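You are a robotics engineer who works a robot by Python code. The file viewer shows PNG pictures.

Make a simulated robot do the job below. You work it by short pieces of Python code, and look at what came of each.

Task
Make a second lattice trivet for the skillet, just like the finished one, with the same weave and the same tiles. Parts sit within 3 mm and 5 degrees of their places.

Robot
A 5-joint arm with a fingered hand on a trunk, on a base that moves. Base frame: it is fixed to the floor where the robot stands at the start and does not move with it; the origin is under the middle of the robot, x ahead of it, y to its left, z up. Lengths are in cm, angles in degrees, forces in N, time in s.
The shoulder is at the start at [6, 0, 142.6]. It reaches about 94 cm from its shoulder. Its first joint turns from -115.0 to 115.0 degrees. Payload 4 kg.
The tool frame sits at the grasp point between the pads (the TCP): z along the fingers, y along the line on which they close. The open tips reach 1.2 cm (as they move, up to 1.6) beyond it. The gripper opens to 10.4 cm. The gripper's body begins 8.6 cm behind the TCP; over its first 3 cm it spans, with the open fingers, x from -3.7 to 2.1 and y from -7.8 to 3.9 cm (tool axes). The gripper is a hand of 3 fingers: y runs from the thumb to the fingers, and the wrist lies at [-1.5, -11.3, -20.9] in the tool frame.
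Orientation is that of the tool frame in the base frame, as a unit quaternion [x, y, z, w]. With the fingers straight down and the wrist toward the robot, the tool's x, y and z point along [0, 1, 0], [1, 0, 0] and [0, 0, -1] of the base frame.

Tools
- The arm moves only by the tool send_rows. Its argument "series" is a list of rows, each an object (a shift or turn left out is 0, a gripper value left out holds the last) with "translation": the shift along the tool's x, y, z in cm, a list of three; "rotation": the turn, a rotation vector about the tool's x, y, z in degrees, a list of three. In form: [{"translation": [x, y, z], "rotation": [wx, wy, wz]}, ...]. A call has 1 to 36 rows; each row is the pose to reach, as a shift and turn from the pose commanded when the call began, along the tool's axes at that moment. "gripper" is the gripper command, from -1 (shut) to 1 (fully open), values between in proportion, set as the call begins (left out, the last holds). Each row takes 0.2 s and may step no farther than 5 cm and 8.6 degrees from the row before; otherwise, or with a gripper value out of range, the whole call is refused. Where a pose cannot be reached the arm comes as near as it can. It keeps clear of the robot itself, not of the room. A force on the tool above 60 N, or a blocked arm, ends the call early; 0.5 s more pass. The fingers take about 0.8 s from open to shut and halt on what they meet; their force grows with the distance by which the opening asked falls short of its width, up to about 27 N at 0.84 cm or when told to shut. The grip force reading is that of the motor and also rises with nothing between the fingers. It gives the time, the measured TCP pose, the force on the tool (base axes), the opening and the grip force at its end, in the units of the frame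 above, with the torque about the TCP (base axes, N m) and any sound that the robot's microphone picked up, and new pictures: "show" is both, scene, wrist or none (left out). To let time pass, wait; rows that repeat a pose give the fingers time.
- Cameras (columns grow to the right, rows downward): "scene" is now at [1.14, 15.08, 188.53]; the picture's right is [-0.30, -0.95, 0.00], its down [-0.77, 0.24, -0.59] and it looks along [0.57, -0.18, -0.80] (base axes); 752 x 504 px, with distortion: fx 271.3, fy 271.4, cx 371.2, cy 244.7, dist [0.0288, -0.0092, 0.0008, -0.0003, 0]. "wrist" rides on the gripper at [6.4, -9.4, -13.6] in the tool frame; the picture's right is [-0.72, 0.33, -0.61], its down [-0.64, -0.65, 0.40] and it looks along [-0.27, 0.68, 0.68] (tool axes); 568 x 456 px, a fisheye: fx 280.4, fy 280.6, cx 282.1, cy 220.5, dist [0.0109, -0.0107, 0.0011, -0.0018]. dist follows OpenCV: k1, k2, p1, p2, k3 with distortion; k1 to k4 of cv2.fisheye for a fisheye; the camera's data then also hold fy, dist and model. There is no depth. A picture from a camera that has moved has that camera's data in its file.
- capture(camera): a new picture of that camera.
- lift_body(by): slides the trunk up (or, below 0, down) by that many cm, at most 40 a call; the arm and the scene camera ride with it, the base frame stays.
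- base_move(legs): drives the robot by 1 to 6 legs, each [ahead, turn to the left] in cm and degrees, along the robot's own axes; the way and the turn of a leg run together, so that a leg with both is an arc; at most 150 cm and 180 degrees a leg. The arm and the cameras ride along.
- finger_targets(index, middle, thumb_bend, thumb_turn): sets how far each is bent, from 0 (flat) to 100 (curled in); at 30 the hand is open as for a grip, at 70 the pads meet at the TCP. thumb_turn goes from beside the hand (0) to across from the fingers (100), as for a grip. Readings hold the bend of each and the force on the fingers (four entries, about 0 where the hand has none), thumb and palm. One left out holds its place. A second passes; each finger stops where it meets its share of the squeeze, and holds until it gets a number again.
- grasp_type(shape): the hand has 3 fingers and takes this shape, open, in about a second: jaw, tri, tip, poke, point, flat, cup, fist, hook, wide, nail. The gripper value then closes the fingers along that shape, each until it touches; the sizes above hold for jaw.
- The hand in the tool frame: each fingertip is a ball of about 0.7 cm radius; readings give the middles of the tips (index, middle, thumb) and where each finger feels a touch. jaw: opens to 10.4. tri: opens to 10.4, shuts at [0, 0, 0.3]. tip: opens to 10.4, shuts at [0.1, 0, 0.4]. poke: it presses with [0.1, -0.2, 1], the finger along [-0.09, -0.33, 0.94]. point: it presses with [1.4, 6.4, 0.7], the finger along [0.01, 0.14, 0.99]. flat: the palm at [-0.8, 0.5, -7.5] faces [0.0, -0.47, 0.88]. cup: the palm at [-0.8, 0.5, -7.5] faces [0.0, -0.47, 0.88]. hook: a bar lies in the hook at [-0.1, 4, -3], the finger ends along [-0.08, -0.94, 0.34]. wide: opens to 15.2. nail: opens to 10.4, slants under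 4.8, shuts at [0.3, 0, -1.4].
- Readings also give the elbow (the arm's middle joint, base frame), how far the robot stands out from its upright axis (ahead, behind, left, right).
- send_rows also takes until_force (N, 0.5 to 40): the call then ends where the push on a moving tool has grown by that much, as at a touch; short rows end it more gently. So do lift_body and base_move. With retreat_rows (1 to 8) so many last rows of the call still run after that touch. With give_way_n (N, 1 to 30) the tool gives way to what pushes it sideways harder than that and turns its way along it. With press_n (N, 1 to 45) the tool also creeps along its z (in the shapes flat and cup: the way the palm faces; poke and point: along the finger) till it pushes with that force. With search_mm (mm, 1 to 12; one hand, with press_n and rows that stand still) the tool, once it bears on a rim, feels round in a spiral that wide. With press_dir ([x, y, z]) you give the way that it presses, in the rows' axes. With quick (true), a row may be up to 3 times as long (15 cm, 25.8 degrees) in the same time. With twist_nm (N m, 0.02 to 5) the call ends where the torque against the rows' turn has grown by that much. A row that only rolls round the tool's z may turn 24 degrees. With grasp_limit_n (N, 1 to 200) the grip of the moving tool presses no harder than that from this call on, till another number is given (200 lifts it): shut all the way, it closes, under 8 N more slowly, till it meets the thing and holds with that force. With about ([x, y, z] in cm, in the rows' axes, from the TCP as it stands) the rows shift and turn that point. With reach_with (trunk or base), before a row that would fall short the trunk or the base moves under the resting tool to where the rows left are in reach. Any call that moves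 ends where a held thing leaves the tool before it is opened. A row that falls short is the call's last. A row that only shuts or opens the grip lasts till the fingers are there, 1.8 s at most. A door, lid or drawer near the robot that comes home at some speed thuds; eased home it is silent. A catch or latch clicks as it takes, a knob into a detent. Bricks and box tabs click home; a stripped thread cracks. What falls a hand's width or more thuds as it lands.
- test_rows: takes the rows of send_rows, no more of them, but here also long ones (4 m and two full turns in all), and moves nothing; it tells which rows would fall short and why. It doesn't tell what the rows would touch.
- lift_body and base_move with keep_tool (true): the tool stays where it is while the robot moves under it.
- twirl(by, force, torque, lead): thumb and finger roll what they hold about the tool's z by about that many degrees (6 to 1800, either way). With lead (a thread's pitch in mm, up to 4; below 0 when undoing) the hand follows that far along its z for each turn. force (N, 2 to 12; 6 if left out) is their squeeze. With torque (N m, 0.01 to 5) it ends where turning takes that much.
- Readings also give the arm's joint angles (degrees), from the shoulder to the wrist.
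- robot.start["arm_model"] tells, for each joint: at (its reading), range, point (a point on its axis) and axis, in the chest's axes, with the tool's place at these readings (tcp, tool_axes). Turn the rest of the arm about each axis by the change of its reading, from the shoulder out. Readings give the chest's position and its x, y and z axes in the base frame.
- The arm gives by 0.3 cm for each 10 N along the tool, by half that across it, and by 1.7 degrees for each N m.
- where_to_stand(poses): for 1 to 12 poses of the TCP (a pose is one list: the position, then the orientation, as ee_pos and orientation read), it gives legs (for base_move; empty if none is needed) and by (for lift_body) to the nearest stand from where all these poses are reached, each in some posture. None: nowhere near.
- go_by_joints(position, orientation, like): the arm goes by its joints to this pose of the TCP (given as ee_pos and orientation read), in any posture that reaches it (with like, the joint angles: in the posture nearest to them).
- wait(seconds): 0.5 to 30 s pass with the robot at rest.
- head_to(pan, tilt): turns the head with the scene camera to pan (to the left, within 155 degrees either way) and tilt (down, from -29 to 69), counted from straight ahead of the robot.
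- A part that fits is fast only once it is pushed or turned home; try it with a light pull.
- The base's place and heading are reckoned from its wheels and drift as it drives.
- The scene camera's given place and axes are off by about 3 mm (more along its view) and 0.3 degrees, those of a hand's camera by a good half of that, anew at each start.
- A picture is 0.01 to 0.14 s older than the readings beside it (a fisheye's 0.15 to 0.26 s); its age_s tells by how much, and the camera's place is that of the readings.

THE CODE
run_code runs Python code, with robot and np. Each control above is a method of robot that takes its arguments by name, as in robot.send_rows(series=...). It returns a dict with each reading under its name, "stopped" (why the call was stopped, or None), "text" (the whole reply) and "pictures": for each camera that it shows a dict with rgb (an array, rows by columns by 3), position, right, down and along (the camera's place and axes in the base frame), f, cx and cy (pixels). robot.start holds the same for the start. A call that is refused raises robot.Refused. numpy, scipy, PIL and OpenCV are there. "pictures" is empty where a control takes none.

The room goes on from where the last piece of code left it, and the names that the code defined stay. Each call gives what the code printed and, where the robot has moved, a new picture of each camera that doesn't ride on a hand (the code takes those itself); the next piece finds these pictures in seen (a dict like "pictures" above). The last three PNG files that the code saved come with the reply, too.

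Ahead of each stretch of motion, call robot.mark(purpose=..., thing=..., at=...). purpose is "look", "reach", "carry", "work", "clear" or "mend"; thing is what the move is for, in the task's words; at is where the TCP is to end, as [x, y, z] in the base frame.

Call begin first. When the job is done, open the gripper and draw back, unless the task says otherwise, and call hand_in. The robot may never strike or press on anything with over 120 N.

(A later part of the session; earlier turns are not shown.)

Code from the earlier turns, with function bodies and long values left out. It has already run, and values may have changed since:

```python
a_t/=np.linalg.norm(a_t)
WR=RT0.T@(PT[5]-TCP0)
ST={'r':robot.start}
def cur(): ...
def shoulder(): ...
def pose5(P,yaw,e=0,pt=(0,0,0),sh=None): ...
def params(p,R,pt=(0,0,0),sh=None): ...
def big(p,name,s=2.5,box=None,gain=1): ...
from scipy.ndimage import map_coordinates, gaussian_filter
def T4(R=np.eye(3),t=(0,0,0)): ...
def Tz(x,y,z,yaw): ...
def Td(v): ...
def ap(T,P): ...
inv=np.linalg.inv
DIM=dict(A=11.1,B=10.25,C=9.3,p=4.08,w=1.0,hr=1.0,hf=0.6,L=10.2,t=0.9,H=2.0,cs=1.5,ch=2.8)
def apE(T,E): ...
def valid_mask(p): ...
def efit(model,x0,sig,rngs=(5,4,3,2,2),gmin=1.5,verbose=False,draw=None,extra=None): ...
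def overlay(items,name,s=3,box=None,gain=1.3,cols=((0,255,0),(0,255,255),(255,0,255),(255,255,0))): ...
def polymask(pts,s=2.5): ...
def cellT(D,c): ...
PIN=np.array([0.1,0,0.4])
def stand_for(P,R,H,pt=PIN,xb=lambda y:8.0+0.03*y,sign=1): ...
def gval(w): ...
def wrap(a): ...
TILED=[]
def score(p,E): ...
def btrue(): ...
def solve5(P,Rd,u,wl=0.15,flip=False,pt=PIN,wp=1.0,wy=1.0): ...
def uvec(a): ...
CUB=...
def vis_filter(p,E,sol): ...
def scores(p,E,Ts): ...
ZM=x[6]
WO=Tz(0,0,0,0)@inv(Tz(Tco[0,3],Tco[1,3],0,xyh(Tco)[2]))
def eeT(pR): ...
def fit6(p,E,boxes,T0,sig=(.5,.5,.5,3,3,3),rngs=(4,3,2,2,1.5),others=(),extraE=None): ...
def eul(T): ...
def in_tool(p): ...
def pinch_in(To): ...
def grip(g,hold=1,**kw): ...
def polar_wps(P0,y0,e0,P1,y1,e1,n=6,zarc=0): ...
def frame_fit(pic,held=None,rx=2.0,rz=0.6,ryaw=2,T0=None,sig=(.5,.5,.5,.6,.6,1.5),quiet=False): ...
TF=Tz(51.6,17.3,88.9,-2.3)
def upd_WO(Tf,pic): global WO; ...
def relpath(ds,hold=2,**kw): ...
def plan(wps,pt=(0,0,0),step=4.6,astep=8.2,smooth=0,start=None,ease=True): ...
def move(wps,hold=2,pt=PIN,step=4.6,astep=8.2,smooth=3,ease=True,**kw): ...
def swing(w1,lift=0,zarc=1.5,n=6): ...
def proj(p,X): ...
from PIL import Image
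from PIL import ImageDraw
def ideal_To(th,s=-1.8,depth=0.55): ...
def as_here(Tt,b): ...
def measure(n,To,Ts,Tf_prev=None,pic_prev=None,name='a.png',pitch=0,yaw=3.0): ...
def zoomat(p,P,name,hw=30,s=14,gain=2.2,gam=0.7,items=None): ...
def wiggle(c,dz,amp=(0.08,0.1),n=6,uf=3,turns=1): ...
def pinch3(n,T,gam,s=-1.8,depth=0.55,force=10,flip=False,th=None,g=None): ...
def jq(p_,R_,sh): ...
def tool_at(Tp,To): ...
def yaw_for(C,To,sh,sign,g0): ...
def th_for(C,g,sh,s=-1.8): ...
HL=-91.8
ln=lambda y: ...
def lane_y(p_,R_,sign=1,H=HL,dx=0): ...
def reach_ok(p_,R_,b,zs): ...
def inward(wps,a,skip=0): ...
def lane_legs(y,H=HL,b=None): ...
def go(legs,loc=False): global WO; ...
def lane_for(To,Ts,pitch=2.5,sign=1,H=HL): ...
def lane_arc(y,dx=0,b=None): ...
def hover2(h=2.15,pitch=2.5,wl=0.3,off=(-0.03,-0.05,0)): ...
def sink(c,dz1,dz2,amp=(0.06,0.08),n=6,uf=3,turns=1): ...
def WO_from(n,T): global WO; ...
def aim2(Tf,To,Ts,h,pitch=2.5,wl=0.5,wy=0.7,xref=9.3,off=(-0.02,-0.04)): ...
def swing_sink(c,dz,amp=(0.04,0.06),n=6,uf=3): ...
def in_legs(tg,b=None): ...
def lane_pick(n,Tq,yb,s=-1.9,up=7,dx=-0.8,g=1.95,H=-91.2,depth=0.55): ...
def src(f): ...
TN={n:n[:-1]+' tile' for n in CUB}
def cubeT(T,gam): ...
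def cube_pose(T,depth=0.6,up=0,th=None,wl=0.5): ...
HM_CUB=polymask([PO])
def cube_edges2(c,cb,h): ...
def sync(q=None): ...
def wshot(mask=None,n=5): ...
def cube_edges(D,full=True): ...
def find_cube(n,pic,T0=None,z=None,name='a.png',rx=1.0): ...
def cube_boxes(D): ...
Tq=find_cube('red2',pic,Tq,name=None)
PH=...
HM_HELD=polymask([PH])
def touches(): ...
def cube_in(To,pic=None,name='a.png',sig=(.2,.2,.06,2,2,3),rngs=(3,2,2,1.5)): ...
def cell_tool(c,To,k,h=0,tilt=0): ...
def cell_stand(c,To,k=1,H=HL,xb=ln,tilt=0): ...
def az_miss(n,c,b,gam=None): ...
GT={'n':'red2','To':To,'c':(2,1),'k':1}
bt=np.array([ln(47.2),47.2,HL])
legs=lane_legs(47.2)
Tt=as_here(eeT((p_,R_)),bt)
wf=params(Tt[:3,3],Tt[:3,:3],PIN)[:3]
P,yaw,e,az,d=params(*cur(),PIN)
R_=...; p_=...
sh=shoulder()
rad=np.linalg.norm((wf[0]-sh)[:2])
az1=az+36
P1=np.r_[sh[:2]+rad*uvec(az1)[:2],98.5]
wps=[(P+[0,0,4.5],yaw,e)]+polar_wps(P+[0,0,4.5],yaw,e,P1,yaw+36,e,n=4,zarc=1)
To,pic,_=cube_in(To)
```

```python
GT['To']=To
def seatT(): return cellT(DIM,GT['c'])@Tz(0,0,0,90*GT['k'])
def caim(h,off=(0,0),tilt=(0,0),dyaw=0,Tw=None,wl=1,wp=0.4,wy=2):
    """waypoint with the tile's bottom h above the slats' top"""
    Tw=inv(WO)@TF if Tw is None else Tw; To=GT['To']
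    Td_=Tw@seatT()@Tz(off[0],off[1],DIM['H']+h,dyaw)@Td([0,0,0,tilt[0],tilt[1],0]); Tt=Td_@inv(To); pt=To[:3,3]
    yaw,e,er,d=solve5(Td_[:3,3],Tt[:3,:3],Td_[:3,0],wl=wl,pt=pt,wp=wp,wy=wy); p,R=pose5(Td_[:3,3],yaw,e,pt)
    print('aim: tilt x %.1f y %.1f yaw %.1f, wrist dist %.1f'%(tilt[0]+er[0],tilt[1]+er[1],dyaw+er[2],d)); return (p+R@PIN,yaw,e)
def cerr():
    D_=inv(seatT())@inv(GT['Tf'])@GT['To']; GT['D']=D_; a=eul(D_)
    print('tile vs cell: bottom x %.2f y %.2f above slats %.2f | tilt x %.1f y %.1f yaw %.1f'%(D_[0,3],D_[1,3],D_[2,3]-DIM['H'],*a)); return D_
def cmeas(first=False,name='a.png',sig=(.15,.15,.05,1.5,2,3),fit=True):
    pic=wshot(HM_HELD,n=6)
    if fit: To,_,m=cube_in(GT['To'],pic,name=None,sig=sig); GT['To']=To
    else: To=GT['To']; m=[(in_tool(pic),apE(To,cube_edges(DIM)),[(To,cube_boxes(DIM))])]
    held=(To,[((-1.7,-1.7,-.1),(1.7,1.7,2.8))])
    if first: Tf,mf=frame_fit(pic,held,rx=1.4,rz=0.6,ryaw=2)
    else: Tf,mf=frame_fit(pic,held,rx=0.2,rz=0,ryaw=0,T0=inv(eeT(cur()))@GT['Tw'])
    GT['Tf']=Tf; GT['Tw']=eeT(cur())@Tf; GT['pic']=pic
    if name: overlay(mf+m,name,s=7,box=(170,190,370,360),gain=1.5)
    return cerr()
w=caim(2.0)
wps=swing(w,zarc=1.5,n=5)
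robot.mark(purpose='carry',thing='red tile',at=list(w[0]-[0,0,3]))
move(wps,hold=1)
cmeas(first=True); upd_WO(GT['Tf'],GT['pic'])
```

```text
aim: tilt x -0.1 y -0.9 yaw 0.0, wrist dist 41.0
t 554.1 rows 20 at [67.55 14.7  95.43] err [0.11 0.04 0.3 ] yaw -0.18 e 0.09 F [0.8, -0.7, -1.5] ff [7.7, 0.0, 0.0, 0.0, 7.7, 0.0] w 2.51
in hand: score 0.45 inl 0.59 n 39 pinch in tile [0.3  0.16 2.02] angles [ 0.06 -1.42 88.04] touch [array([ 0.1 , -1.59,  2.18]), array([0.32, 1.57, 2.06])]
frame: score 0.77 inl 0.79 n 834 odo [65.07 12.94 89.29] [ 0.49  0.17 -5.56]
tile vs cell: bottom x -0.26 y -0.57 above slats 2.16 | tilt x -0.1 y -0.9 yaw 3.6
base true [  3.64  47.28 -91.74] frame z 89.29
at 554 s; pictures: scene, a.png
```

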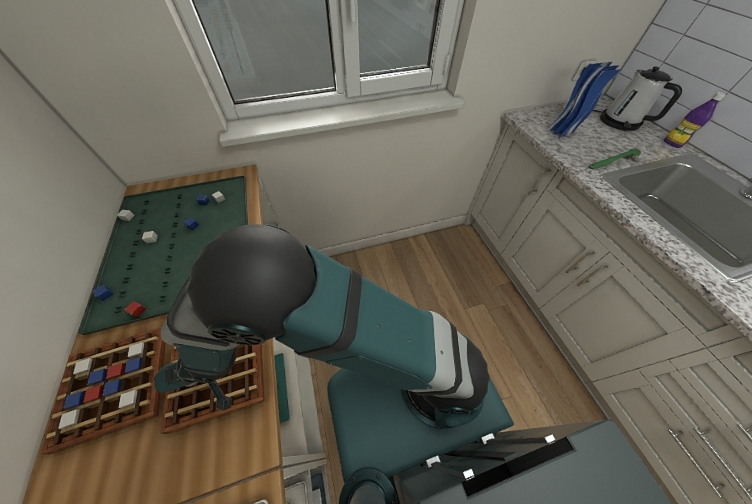

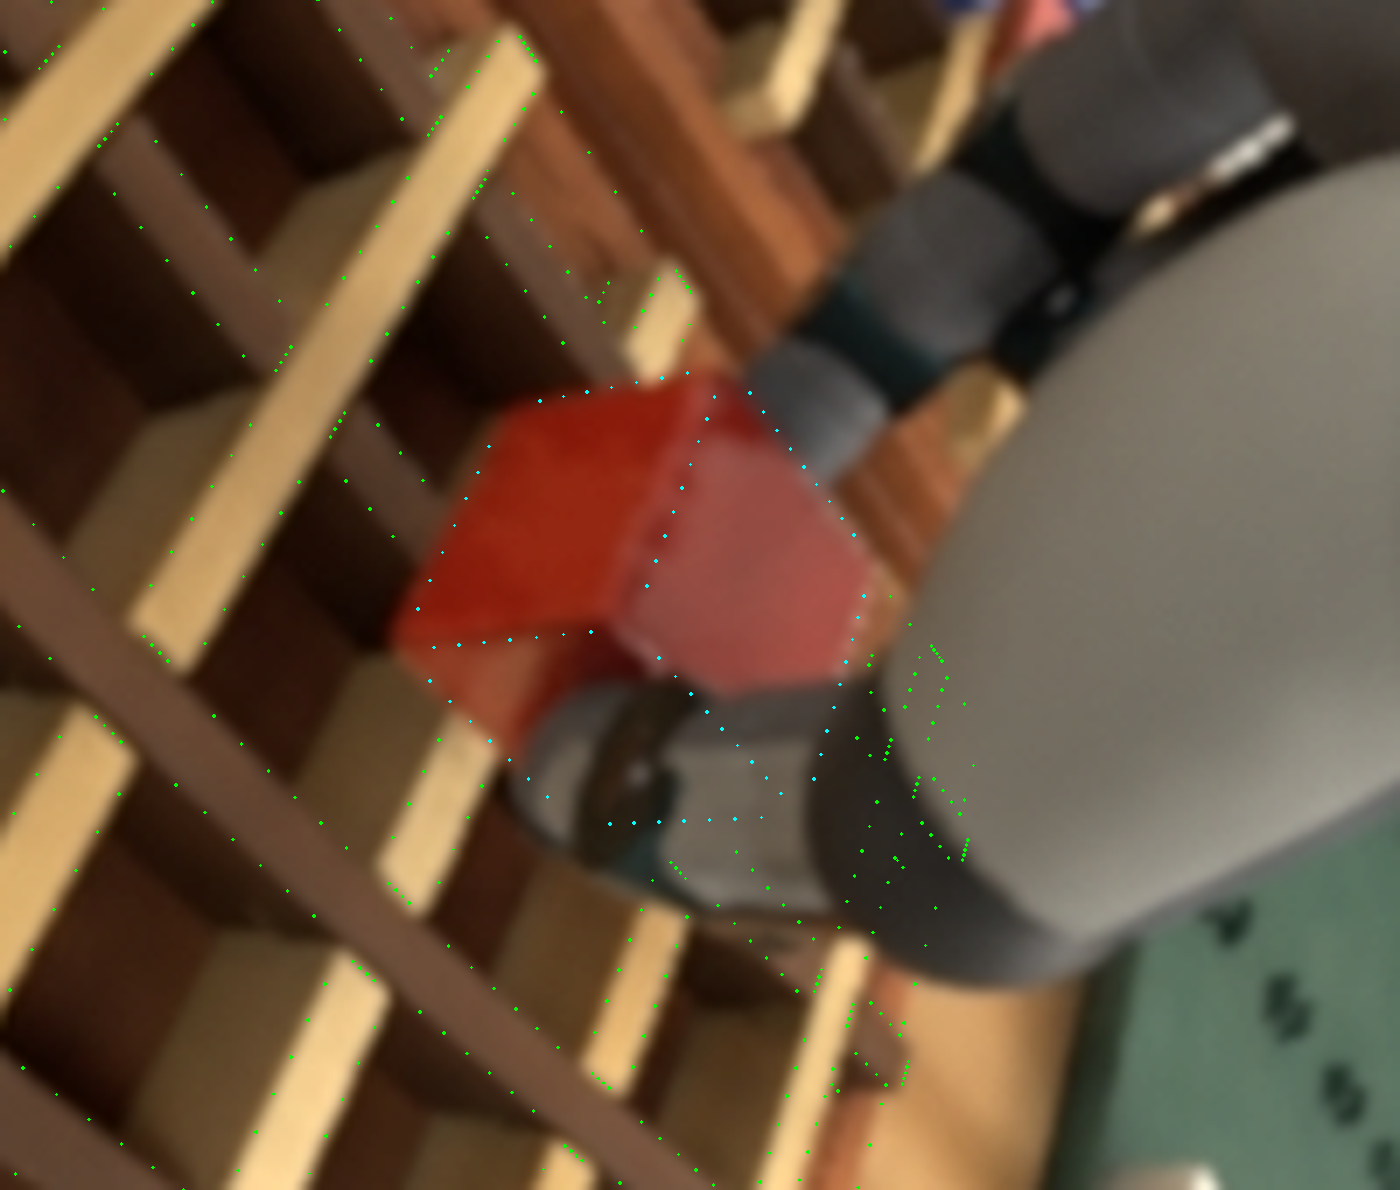

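```python
CS,CH,CR=1.53,2.66,0.13
def cube_samples(T,o,N=11):
    """edge samples of a rounded block seen from o: points, tangents, kind (1 outline, 0 inner), outward direction"""
    oc=ap(inv(T),o); hs=np.array([CS,CS,CH/2]); c0=np.array([0,0,CH/2]); out=[]
    for ax in range(3):
        i,j=[k for k in range(3) if k!=ax]
        for si in (-1,1):
            for sj in (-1,1):
                vi=si*(oc-c0)[i]>hs[i]; vj=sj*(oc-c0)[j]>hs[j]
                if not(vi or vj): continue
                for t in np.linspace(-hs[ax]+0.35,hs[ax]-0.35,N):
                    q=c0.copy(); q[ax]+=t; q[i]+=si*(hs[i]-CR); q[j]+=sj*(hs[j]-CR); n=np.zeros(3); n[i]=si; n[j]=sj; n/=np.sqrt(2); d=np.eye(3)[ax]
                    if vi!=vj:
                        m=np.cross(d,oc-q); m/=np.linalg.norm(m); n=m*np.sign(m@n)
                    out.append(np.r_[q+CR*n,d,float(vi!=vj),n])
    return np.array(out)
def cube_fit(p,T0,sig=(.2,.2,.06,2,2,3),extra=None,rngs=(3,2,1.5,1.5),gam=1.6,winner=0.25,c=None,name=None,dil_sig=0.25):
    im=gaussian_filter((p['rgb'].astype(float)/255)**gam,(0.5,0.5,0)); c=np.array([0,0,2.1]) if c is None else c
    f=lambda x:T0@T4(t=c)@Td(x[:6])@T4(t=-c); x=np.zeros(7); sg=np.r_[sig,dil_sig]; mk=valid_mask(p)
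    for rng in rngs:
        T=f(x); S_=cube_samples(T,p['position']); Pw=ap(T,S_[:,:3]); uv=proj(p,Pw); tg=proj(p,Pw+.05*S_[:,3:6]@T[:3,:3].T)-uv; tg/=np.linalg.norm(tg,axis=1)[:,None]; n=np.c_[-tg[:,1],tg[:,0]]
        n*=np.sign(((proj(p,Pw+.05*S_[:,7:]@T[:3,:3].T)-uv)*n).sum(1)+1e-9)[:,None]
        ui=np.round(uv).astype(int); ok=mk[ui[:,1].clip(0,455),ui[:,0].clip(0,567)]
        s=np.arange(-rng-2,rng+2.01,0.2); pr=0
        for o in (-1.5,-.5,.5,1.5):
            Q=uv[:,None]+n[:,None]*s[None,:,None]+tg[:,None]*o; pr=pr+np.stack([map_coordinates(im[...,k],[Q[...,1],Q[...,0]],order=1,mode='nearest') for k in range(3)],-1)/4
        g=np.linalg.norm(pr[:,10:]-pr[:,:-10],axis=2); s2=s[5:-5]; pk=np.zeros_like(g,bool); pk[:,1:-1]=(g[:,1:-1]>=g[:,:-2])&(g[:,1:-1]>g[:,2:])
        sc=np.where(pk&(np.abs(s2)<=rng+.3),np.sqrt(g)*np.exp(-.5*(s2/(0.9*rng))**2),0); j=sc.argmax(1).clip(1,len(s2)-2); i=np.arange(len(j)); a,b,d=g[i,j-1],g[i,j],g[i,j+1]
        off=s2[j]+0.2*np.clip(.5*(a-d)/np.minimum(a-2*b+d,-1e-9),-1,1); rel_=b/(np.linalg.norm(pr.mean(1),axis=1)+.03); ok&=(sc[i,j]>0)&(rel_>0.08)
        q=uv+n*off[:,None]; wt=np.clip(rel_/0.35,.2,1)*np.where(S_[:,6]>0,1,winner)*ok
        res=lambda x:((proj(p,ap(f(x),S_[:,:3]))-q)*n).sum(1)+x[6]*S_[:,6]
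        r0=res(x); J=np.stack([(res(x+np.eye(7)[k]*1e-3)-r0)/1e-3 for k in range(7)],1); dx=np.zeros(7); cc=max(.4,rng*.3)
        for _ in range(12):
            w=wt/(1+((r0+J@dx)/cc)**2)/0.55**2; Hh=J.T@(J*w[:,None])+np.diag(1/sg**2); gr=J.T@(w*r0)+x/sg**2
            if extra is not None:
                e0=extra(f(x)); Je=np.stack([(extra(f(x+np.eye(7)[k]*1e-3))-e0)/1e-3 for k in range(7)],1); Hh+=Je.T@Je; gr+=Je.T@e0
            dx=-np.linalg.solve(Hh,gr)
        x=x+dx
    r=res(x); T=f(x); info=dict(inl=float(np.mean(np.abs(r[ok&(S_[:,6]>0)])<0.6)),n=int(ok.sum()),dil=x[6],sd=np.sqrt(np.diag(inv(Hh))))
    if name:
        u=proj(p,ap(T,S_[:,:3])); cen=u.mean(0).astype(int); box=(cen[0]-48,cen[1]-48,cen[0]+48,cen[1]+48); I=big(p,name,10,box,1.4); dr=ImageDraw.Draw(I)
        for (a,b),(c_,d),k in zip((u-box[:2]+.5)*10,(q-box[:2]+.5)*10,ok):
            dr.ellipse([a-1.5,b-1.5,a+1.5,b+1.5],fill=(0,255,0))
            if k: dr.ellipse([c_-1.5,d-1.5,c_+1.5,d+1.5],fill=(0,255,255))
        I.save(name)
    return T,info
for pc,nm_ in ((pic,'b.png'),(GT['pic'],'a.png')):
  for gm in (1,1.6,2.2):
    T,info=cube_fit(in_tool(pc),To,gam=gm,name=nm_ if gm==1.6 else None,extra=lambda T:np.array([(pinch_in(T)[1]-0.16)/0.04,(pinch_in(T)[2]-2.1)/0.06]),sig=(.3,.3,.3,3,3,3))
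    print(gm,pinch_in(T),eul(eeT(cur())@T),'inl %.2f n %d dil %.2f'%(info['inl'],info['n'],info['dil']),info['sd'])
print(ST['r']['fingertips'],ST['r']['touch'])
```

```text
1 [0.25 0.17 2.03] [ 0.93 -1.2  82.84] inl 0.80 n 63 dil 0.20 [0.03 0.03 0.03 0.9  0.6  0.81 0.15]
1.6 [0.25 0.16 2.05] [-0.43 -1.07 84.12] inl 0.83 n 63 dil 0.28 [0.03 0.03 0.04 1.08 0.74 0.76 0.14]
2.2 [0.21 0.15 2.07] [-1.51  0.95 84.2 ] inl 0.98 n 51 dil 0.26 [0.04 0.03 0.04 1.17 1.01 0.72 0.14]
1 [0.27 0.15 2.11] [-0.98 -1.35 84.75] inl 0.78 n 46 dil 0.03 [0.04 0.03 0.04 1.18 1.22 0.89 0.18]
1.6 [0.25 0.16 2.09] [ 0.18 -0.68 84.92] inl 0.85 n 58 dil 0.10 [0.04 0.03 0.04 1.13 1.05 0.75 0.16]
2.2 [0.24 0.15 2.09] [-0.48  1.81 85.55] inl 0.76 n 62 dil 0.15 [0.04 0.03 0.03 0.91 0.92 0.7  0.16]
[[0.05, 2.22, 0.41], [-0.98, -0.18, -5.83], [0.0, -1.91, 0.3]] [[-0.01, 1.76, 0.41], None, [0.0, -1.4, 0.28]]
at 554 s; pictures: b.png, a.png
```

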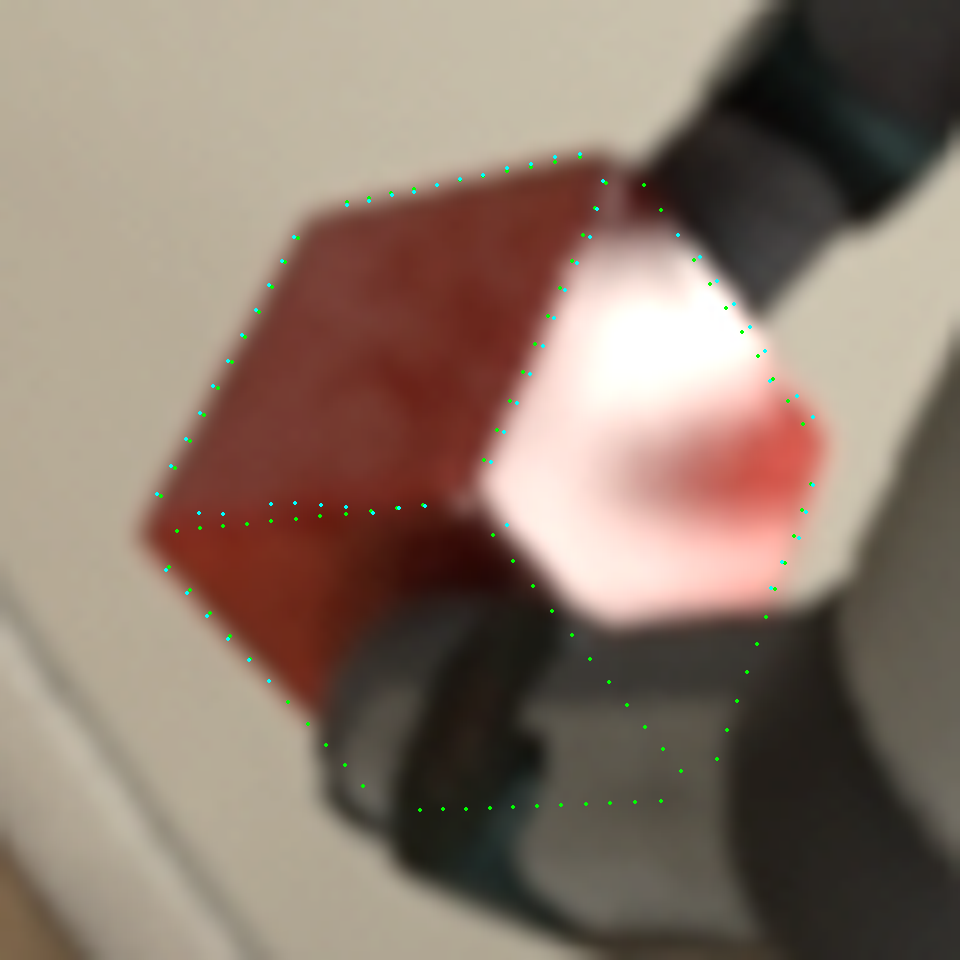

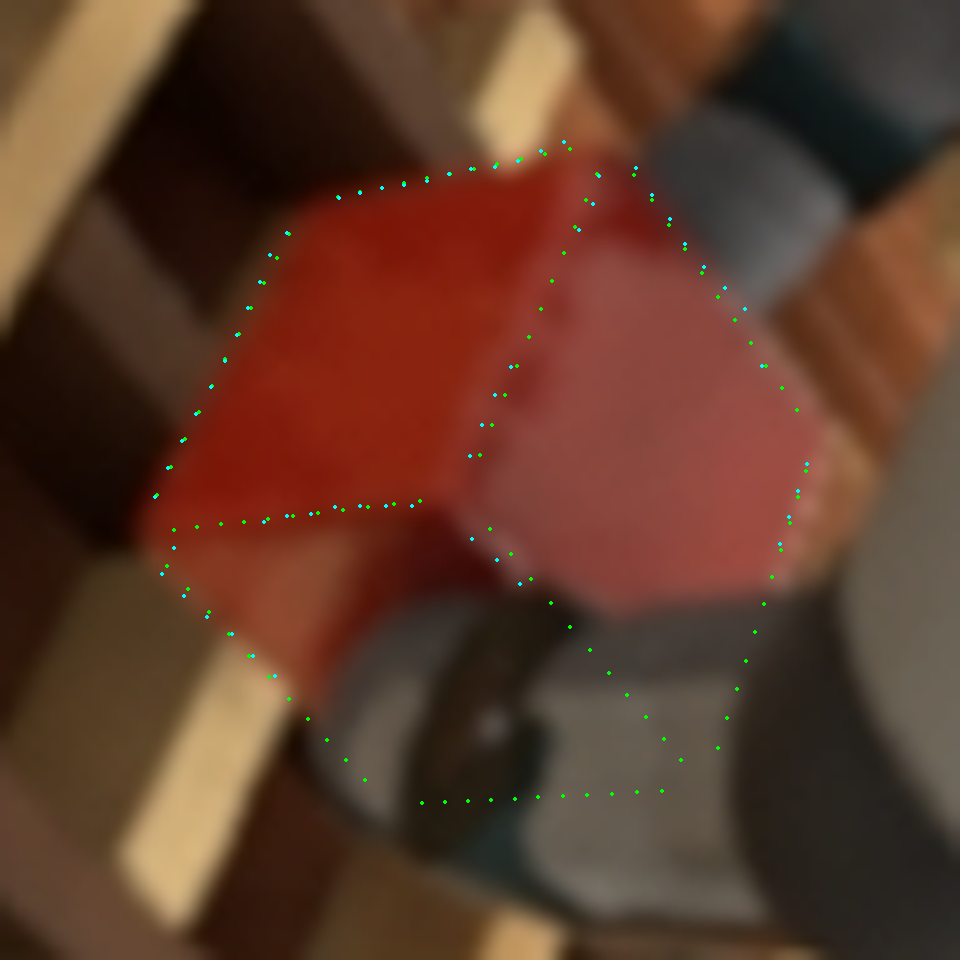

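```python
def cube_in(To,pic=None,name='a.png',sig=(.2,.2,.06,1.2,1.5,2),yprior=None):
    pic=wshot(HM_HELD) if pic is None else pic; p=in_tool(pic); y0,z0=pinch_in(To)[1:]; y0=y0 if yprior is None else yprior
    T,info=cube_fit(p,To,gam=1.4,name=name,sig=(sig[0],.3,.3)+tuple(sig[3:]),extra=lambda T:np.array([(pinch_in(T)[1]-y0)/0.04,(pinch_in(T)[2]-z0)/sig[2]]))
    print('in hand: inl %.2f n %d dil %.2f'%(info['inl'],info['n'],info['dil']),'pinch in tile',pinch_in(T),'angles',eul(eeT(cur())@T))
    return T,pic,[(p,apE(T,cube_edges(DIM)),[(T,cube_boxes(DIM))])]
GT['To'],_,_=cube_in(To@Tz(0,0,-0.06,0),GT['pic'],name=None,yprior=0.16); cerr()
w=caim(0.3,Tw=GT['Tw'])
move([w],hold=2,step=1.0)
cmeas()
```

```text
in hand: inl 0.85 n 57 dil 0.09 pinch in tile [0.25 0.15 2.08] angles [ 0.05 -1.04 84.83]
tile vs cell: bottom x -0.24 y -0.55 above slats 2.10 | tilt x -0.1 y -0.6 yaw 0.4
aim: tilt x -0.1 y -1.0 yaw 0.0, wrist dist 40.9
t 555.5 rows 5 at [67.09 14.99 93.49] err [-0.05  0.07 -0.16] yaw -0.13 e 0.19 F [-0.14, 0.3, -0.91] ff [7.8, 0.1, 0.0, 0.0, 7.8, 0.1] w 2.51
in hand: inl 1.00 n 62 dil 0.44 pinch in tile [0.25 0.14 2.06] angles [-2.1   1.3  85.47]
frame: score 0.75 inl 0.76 n 778 odo [64.94 12.78 89.27] [ 0.34  0.11 -5.58]
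tile vs cell: bottom x 0.03 y -0.13 above slats 0.24 | tilt x -2.2 y 1.6 yaw 1.0
at 556 s; pictures: scene, a.png
```

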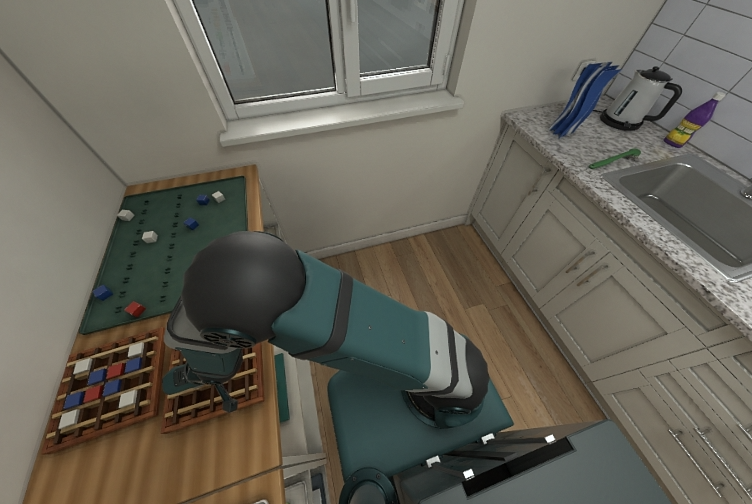

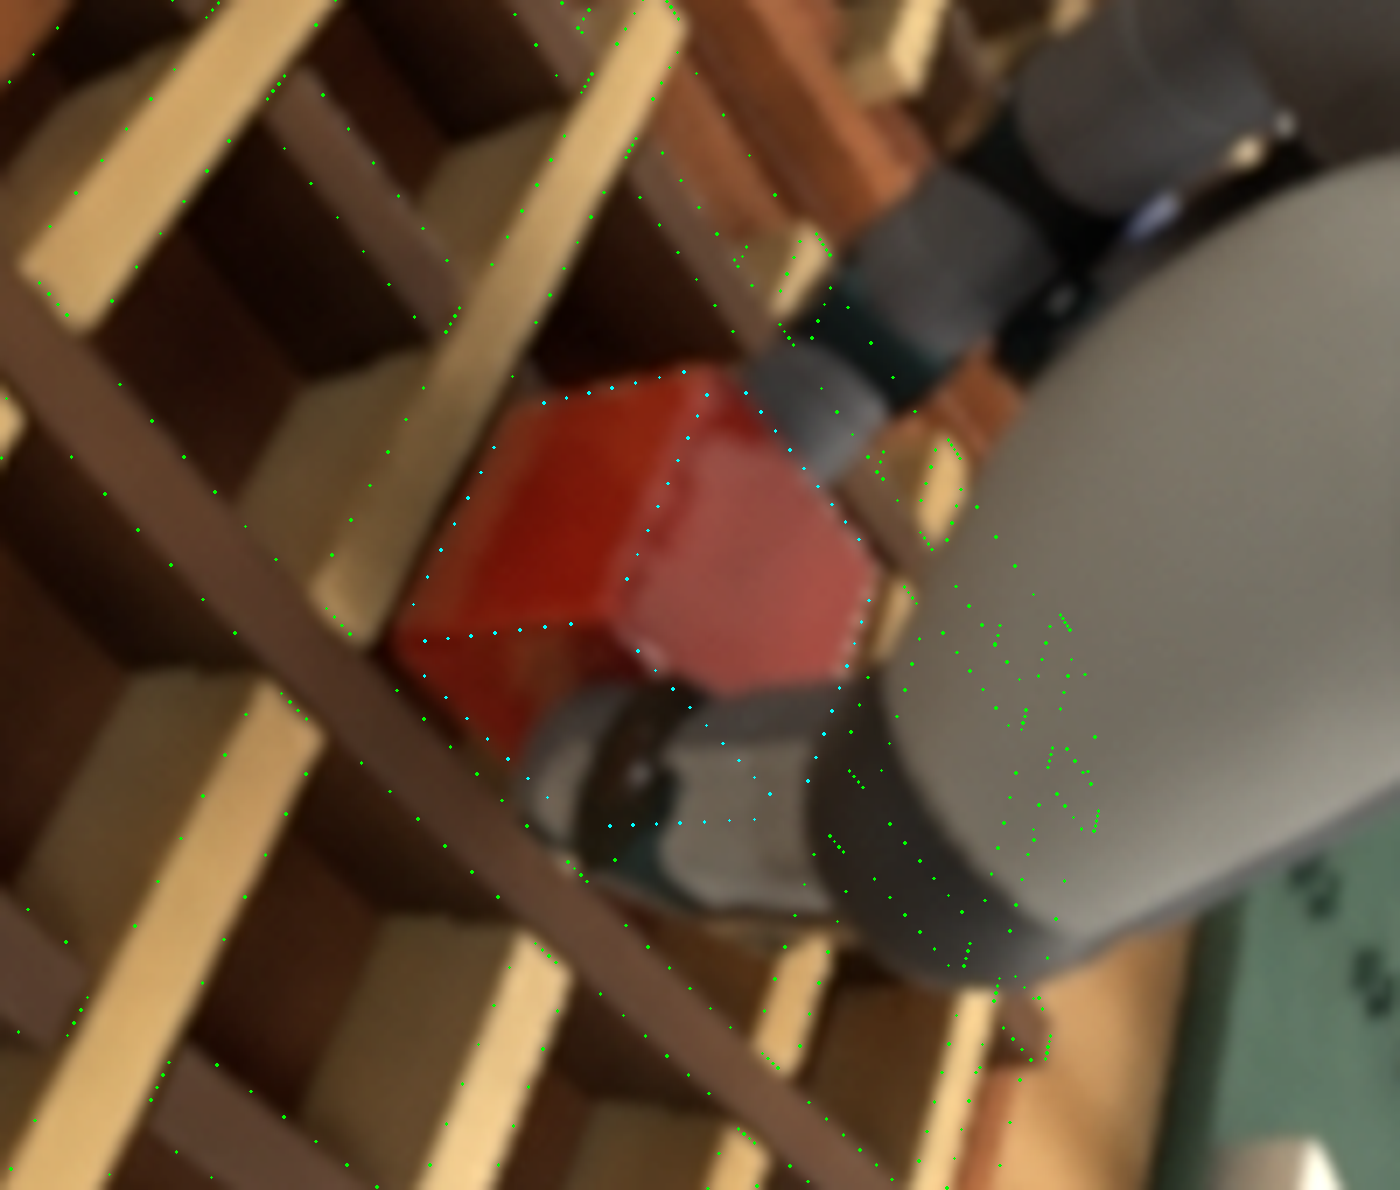

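```python
def csink(c,dz,amp=0.0,zs=0.2,uf=3,meas=True,pre=True):
    Rs=(GT['Tw']@seatT())[:3,:3]; n=max(2,int(np.ceil(dz/zs))); pts=[[c[0],c[1],-0.03]] if pre and np.hypot(*c)>0.03 else []
    for i in range(1,n+1):
        a=2*np.pi*(i-1)/5; q=0 if i==n else amp; pts.append([c[0]+q*np.cos(a),c[1]+q*np.sin(a),-dz*i/n])
    r=relpath([Rs@np.array(v) for v in pts],until_force=uf,hold=2)
    if meas: cmeas(sig=(.1,.1,.05,1,1.2,1.5))
    return r
r=csink((-0.07,0.09),1.0)
```

```text
STOPPED stopped in row 5: the force on the tool changed by as much as was asked; the commanded pose now lies on the row's line, as far along as the tool got
t 557.1 moved [-0.18  0.02 -0.46] z 93.06 F [1.2, 0.1, -0.9] ff [8.0, 0.0, 0.0, 0.0, 7.9, 0.1] w 2.5
in hand: inl 1.00 n 54 dil 0.22 pinch in tile [0.23 0.17 2.  ] angles [-2.54  1.22 85.04]
frame: score 0.75 inl 0.77 n 779 odo [64.96 12.85 89.22] [ 0.19  0.31 -5.54]
tile vs cell: bottom x 0.05 y 0.06 above slats -0.07 | tilt x -2.8 y 1.4 yaw 0.6
at 557 s; pictures: scene, a.png
```

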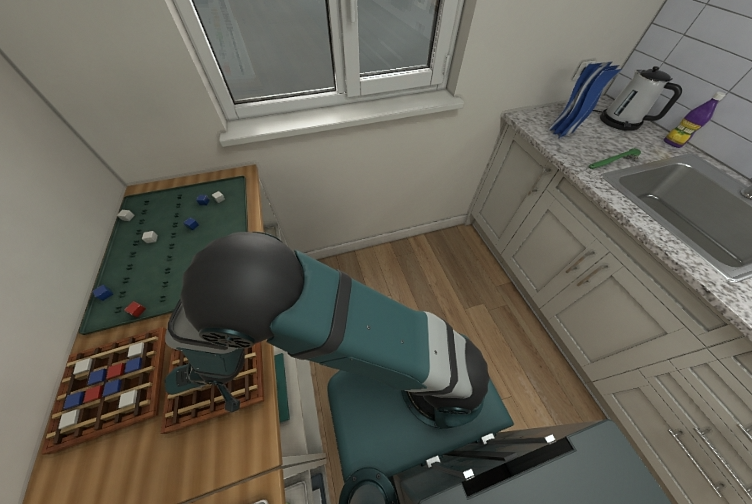

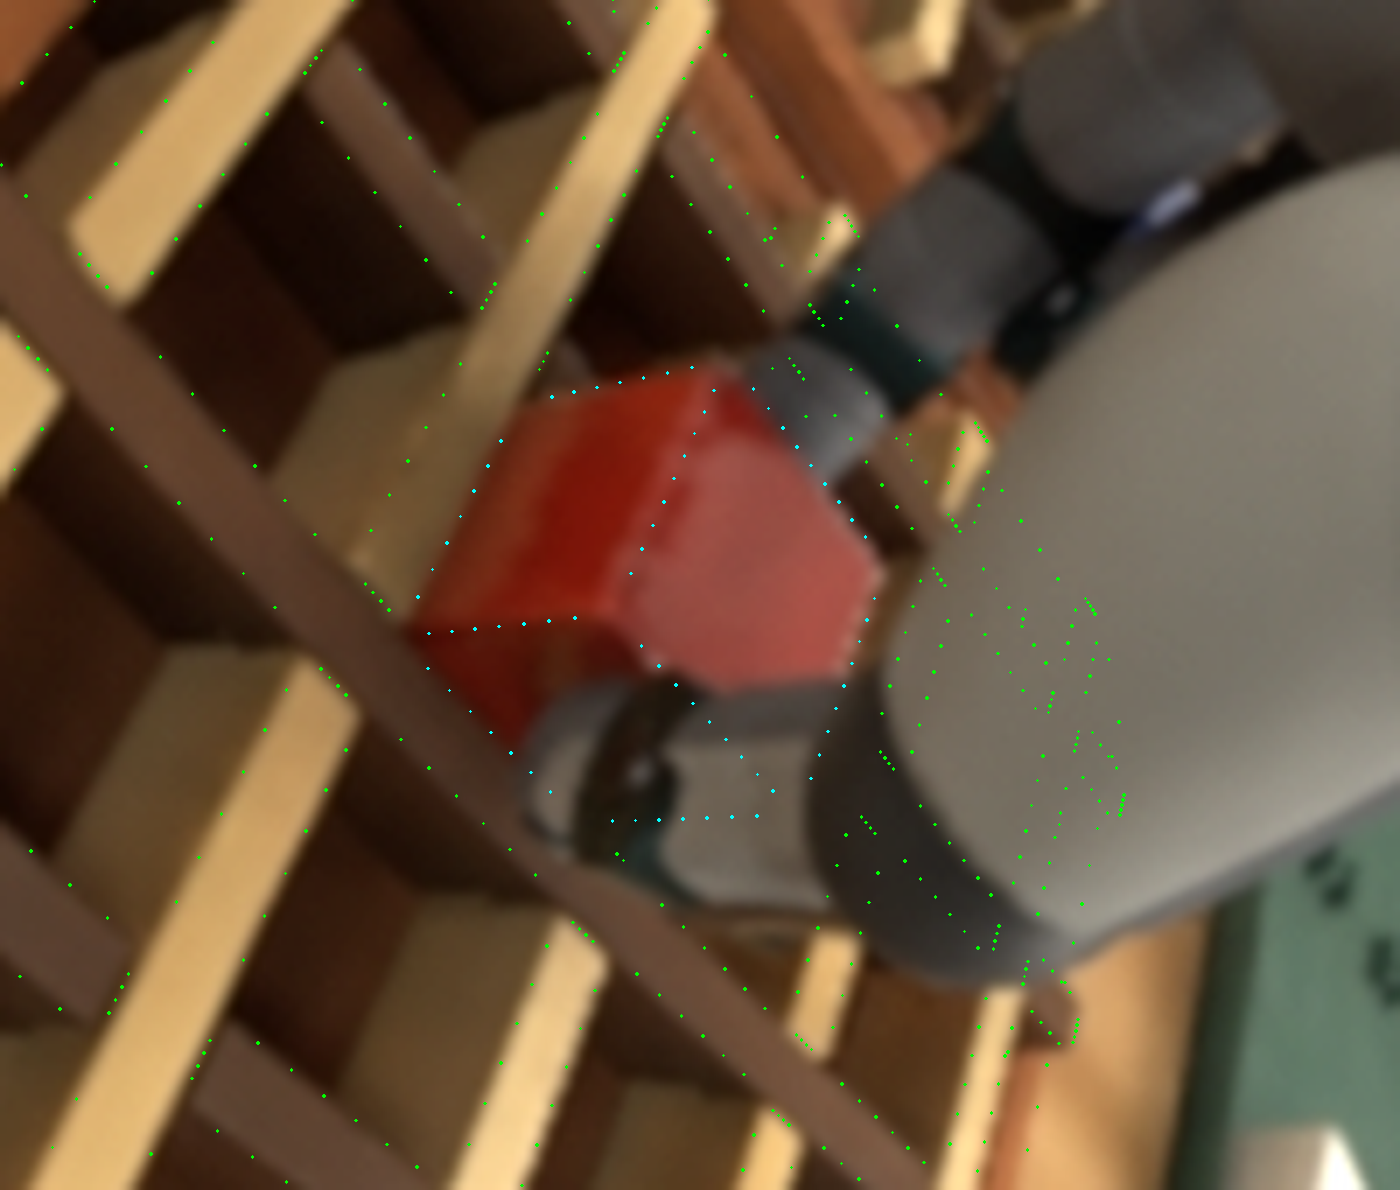

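```python
def czoom(name='a.png',hw=42,pc=None):
    p=in_tool(GT['pic'] if pc is None else pc); Tc_=GT['Tf']@seatT(); h=DIM['p']/2-DIM['t']/2; H=DIM['H']
    C4=[(h,h),(h,-h),(-h,-h),(-h,h)]; it=[(ap(Tc_,[*C4[i],H]),ap(Tc_,[*C4[(i+1)%4],H]),(0,255,0)) for i in range(4)]
    C4=[(CS,CS),(CS,-CS),(-CS,-CS),(-CS,CS)]; it+=[(ap(GT['To'],[*C4[i],0]),ap(GT['To'],[*C4[(i+1)%4],0]),(0,255,255)) for i in range(4)]
    a=zoomat(p,ap(GT['To'],[0,0,1.2]),name,hw=hw,s=8,gain=1.6,gam=0.75); b=zoomat(p,ap(GT['To'],[0,0,1.2]),name,hw=hw,s=8,gain=1.6,gam=0.75,items=it)
    o=Image.new('RGB',(a.width*2,a.height)); o.paste(a,(0,0)); o.paste(b,(a.width,0)); o.save(name)
czoom(); print(r['text'])
```

```text
t: 557.1
ee_pos: [66.87, 14.96, 93.47]
orientation: [0.734, 0.659, -0.095, 0.137]
ft_force: [1.2, 0.1, -0.9]
ft_torque: [0.03, 0.02, 0.0]
grip_width: 2.5
grasp_force: 9.4
shape: tip
bend: [59.0, 100.0, 62.0, 100.0]
finger forces: [8.0, 0.0, 0.0, 0.0, 7.9, 0.1]
fingertips: [[0.05, 2.22, 0.41], [-0.98, -0.18, -5.83], [0.0, -1.91, 0.3]]
touch: [[0.01, 1.66, 0.37], -, [0.11, -1.31, 0.32]]
joint angles: [-68.1, 37.4, 0.0, 121.0, 0.0, -23.3, -27.0]
elbow: [39.79, 28.96, 144.33]
joints allow a turn about the tool's z of: [0.0, 0.0]
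trunk travel left (down, up): [-71.1, 27.9]
robot x, y, heading: [18.89, 45.59, -95.0]
stands out: [28.6, 28.6, 54.6, 32.6]
chest position: [19.38, 45.59, 119.84]
chest axes: [[-0.0864, -0.9963, -0.0001], [0.9963, -0.0864, -0.0003], [0.0003, -0.0001, 1.0]]
head pan, tilt: [-17.4, 53.5]
stops so far: 2
stopped in row 5: the force on the tool changed by as much as was asked; the commanded pose now lies on the row's line, as far along as the tool got
at 557 s; pictures: a.png
```

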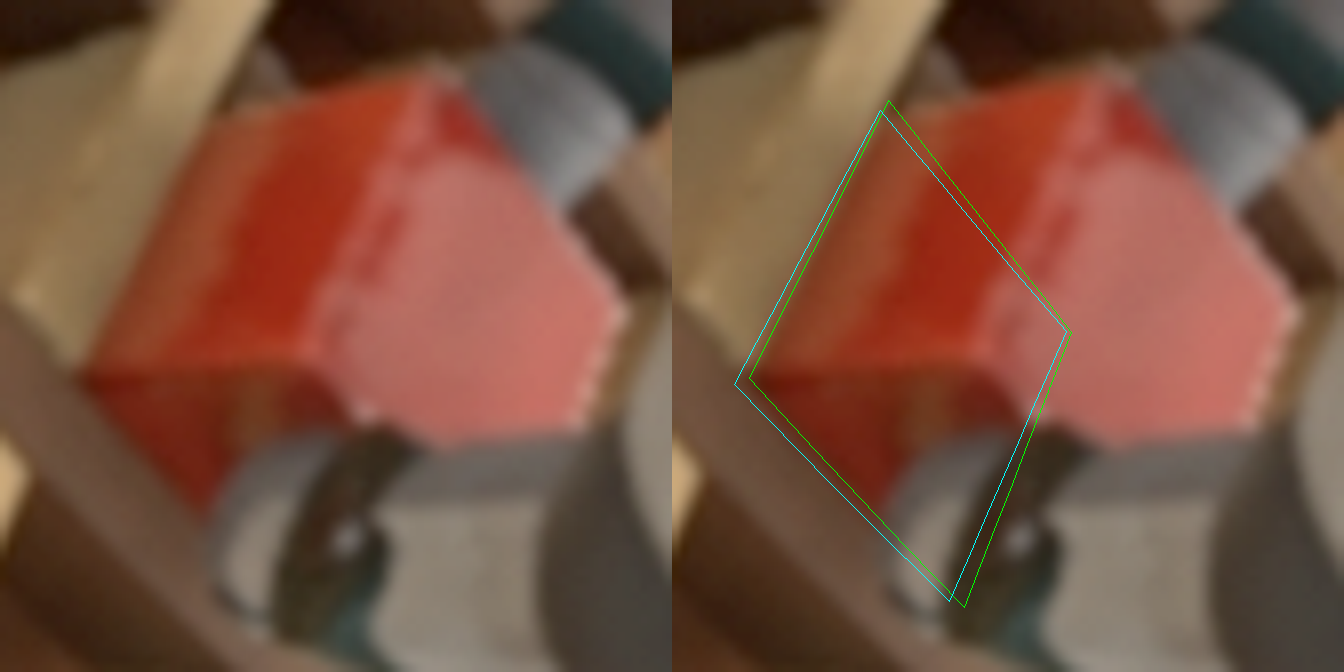

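```python
To_ref=To@Tz(0,0,-0.06,0)
r=csink((-0.02,-0.06),0.8,amp=0.05,zs=0.13,uf=3.5); czoom('b.png')
```

```text
t 559.3 moved [ 0.06  0.01 -0.9 ] z 92.19 F [0.54, 0.06, 0.01] ff [8.3, 0.0, 0.0, 0.0, 8.0, 0.0] w 2.52
in hand: inl 0.85 n 38 dil 0.14 pinch in tile [0.22 0.16 2.  ] angles [-3.15  1.49 84.48]
frame: score 0.76 inl 0.76 n 732 odo [65.04 12.96 89.22] [ 0.22  0.12 -5.53]
tile vs cell: bottom x 0.02 y -0.01 above slats -0.96 | tilt x -3.3 y 1.7 yaw 0.0
at 559 s; pictures: scene, a.png, b.png
```

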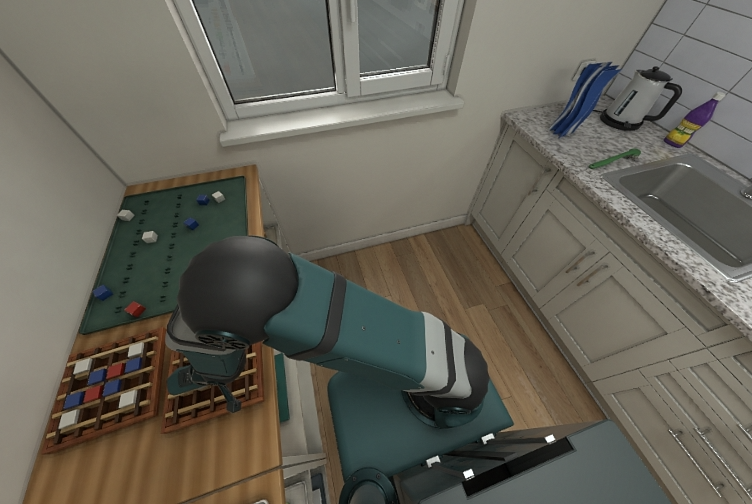

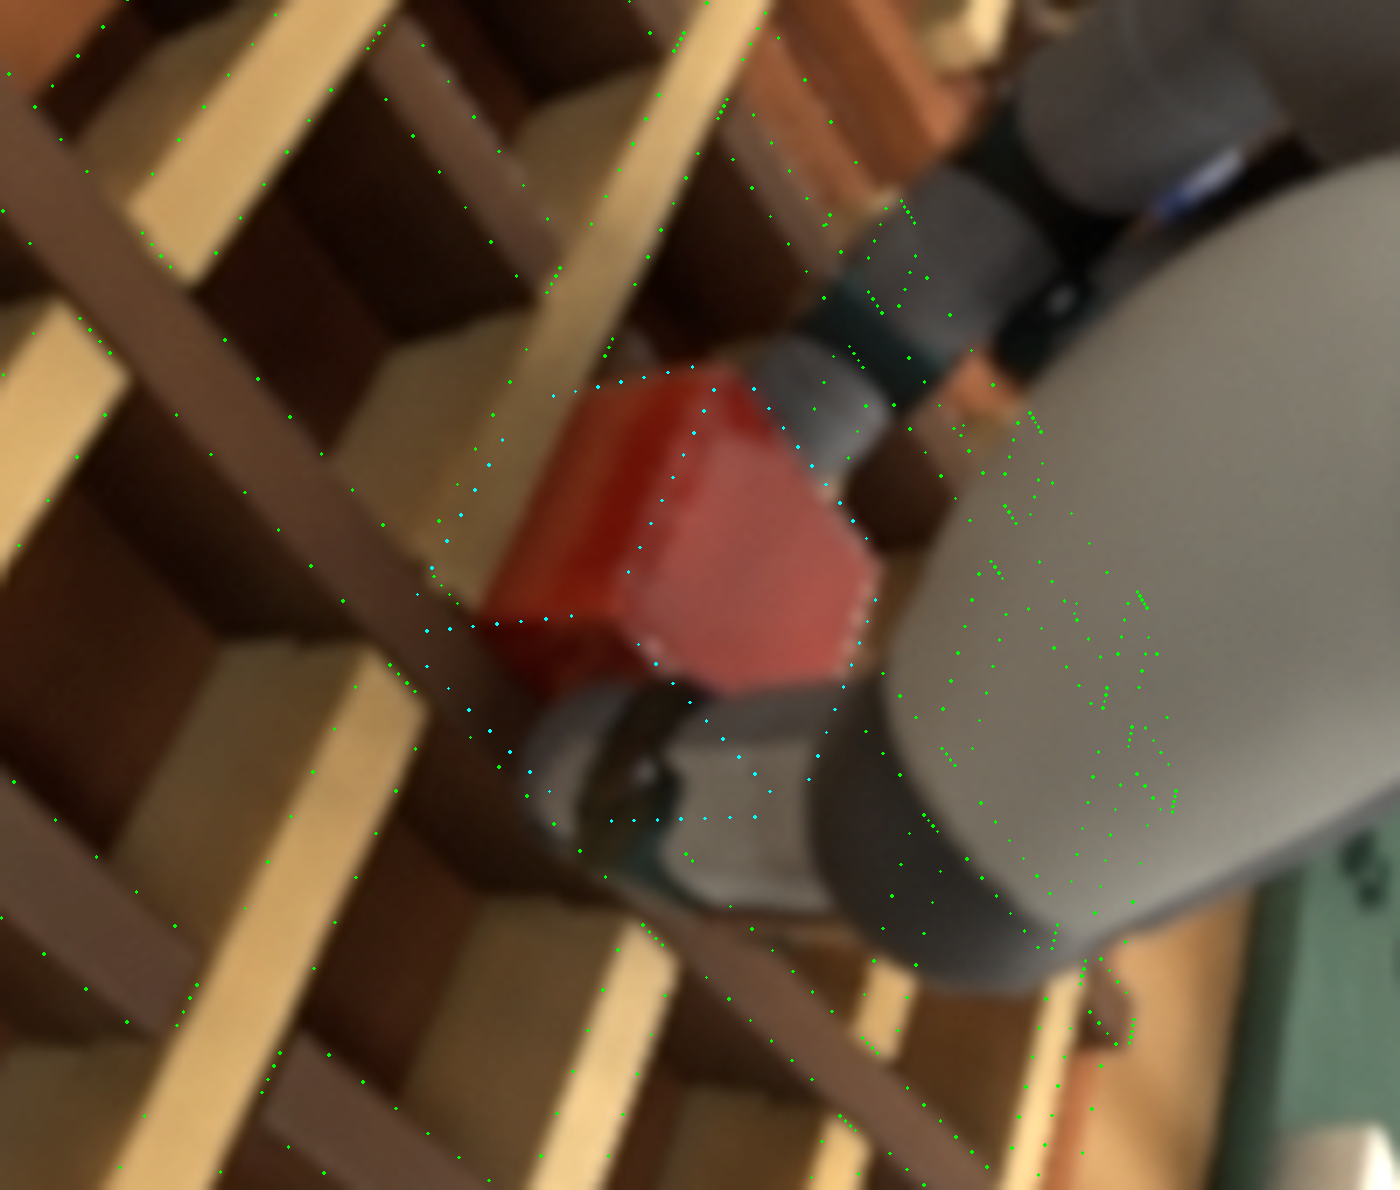

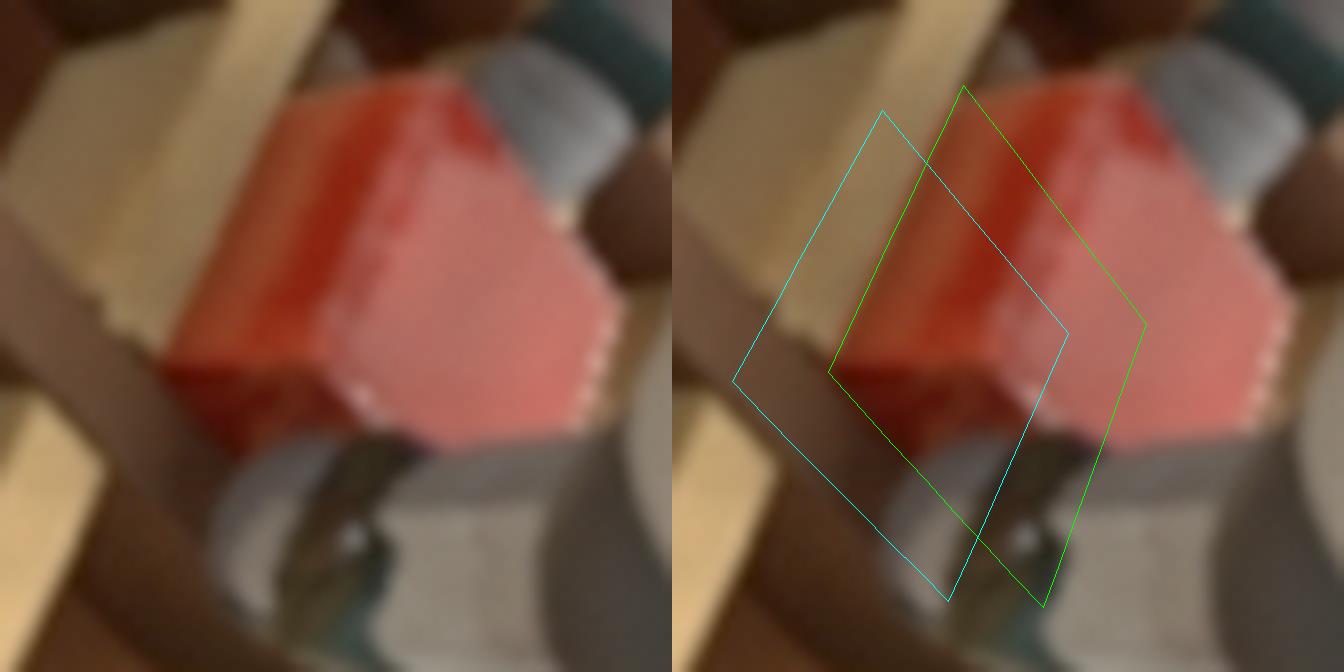

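```python
def crelease(up=4.5,g=4.5,g1=None):
    n,c=GT['n'],GT['c']; upd_WO(GT['Tf'],GT['pic']); P,yaw,e,az,d=params(*cur(),PIN)
    robot.mark(purpose='clear',thing=TN[n],at=list(P+[0,0,up]))
    grip(gval(g if g1 is None else g1)); move([(P+[0,0,up],yaw,e)],hold=0,**({} if g1 is None else {'gripper':gval(g)}))
    TILED.append(c); CUB.pop(n,None); return cseat(c)
def cseat(c,name='c.png'):
    pic=wshot(HM_CUB); Tf,mf=frame_fit(pic,None,rx=0.4,rz=0.3,ryaw=0); upd_WO(Tf,pic); p=in_tool(pic); Tc_=Tf@cellT(DIM,c)
    E=cube_edges(DIM,False); oth=[s for s in mf[0][2] if np.linalg.norm((inv(Tc_)@s[0])[:3,3])>0.1 or len(s[1])>1]; zs=np.arange(-.2,2.01,.1)
    Ev=apE(inv(Tc_),vis_filter(p,apE(Tc_,E),oth+[(Tc_,cube_boxes(DIM))])); s=scores(p,Ev,[Tc_@Tz(0,0,z,0) for z in zs]); z0=zs[s.argmax()]
    T,info,m=fit6(p,E,cube_boxes(DIM),Tc_@Tz(0,0,z0,0),sig=(.04,.04,.3,1,1,1),rngs=(2,1.5,1.5),others=oth); D_=inv(Tc_)@T
    print('tile',c,'offset',D_[:3,3],'angles',eul(D_),'score %.2f inl %.2f n %d'%(s.max(),info['inl'],info['n'])); overlay(mf+m,name,gain=1.4)
    if D_[2,3]>0.25: raise Exception('tile not down?')
    return pic
pic=crelease()
```

```text
base true [  3.69  47.28 -91.77] frame z 89.22
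t 560.5 None w 4.58 gf 0.1 ff [0.0, 0.1, 0.1, 0.0, 0.0, 0.0] tips [[-0.03, 3.02, 0.37], [-0.91, -0.33, -4.93], [0.01, -2.99, 0.3]] F [0.22, -0.11, -0.08]
t 561.6 rows 4 at [67.05 14.96 96.59] err [ 0.05 -0.1  -0.11] yaw -0.06 e 0.00 F [-0.1, 0.5, -1.2] ff [0.0, 0.0, 0.0, 0.0, 0.0, 0.0] w 4.6
frame: score 0.77 inl 0.78 n 952 odo [65.14 12.77 89.45] [ 0.34  0.08 -5.47]
base true [  3.61  47.52 -91.83] frame z 89.45
tile (2, 1) offset [ 0.02  0.02 -0.12] angles [-0.09  0.17  0.04] score 0.78 inl 0.70 n 27
at 562 s; pictures: scene, c.png
```

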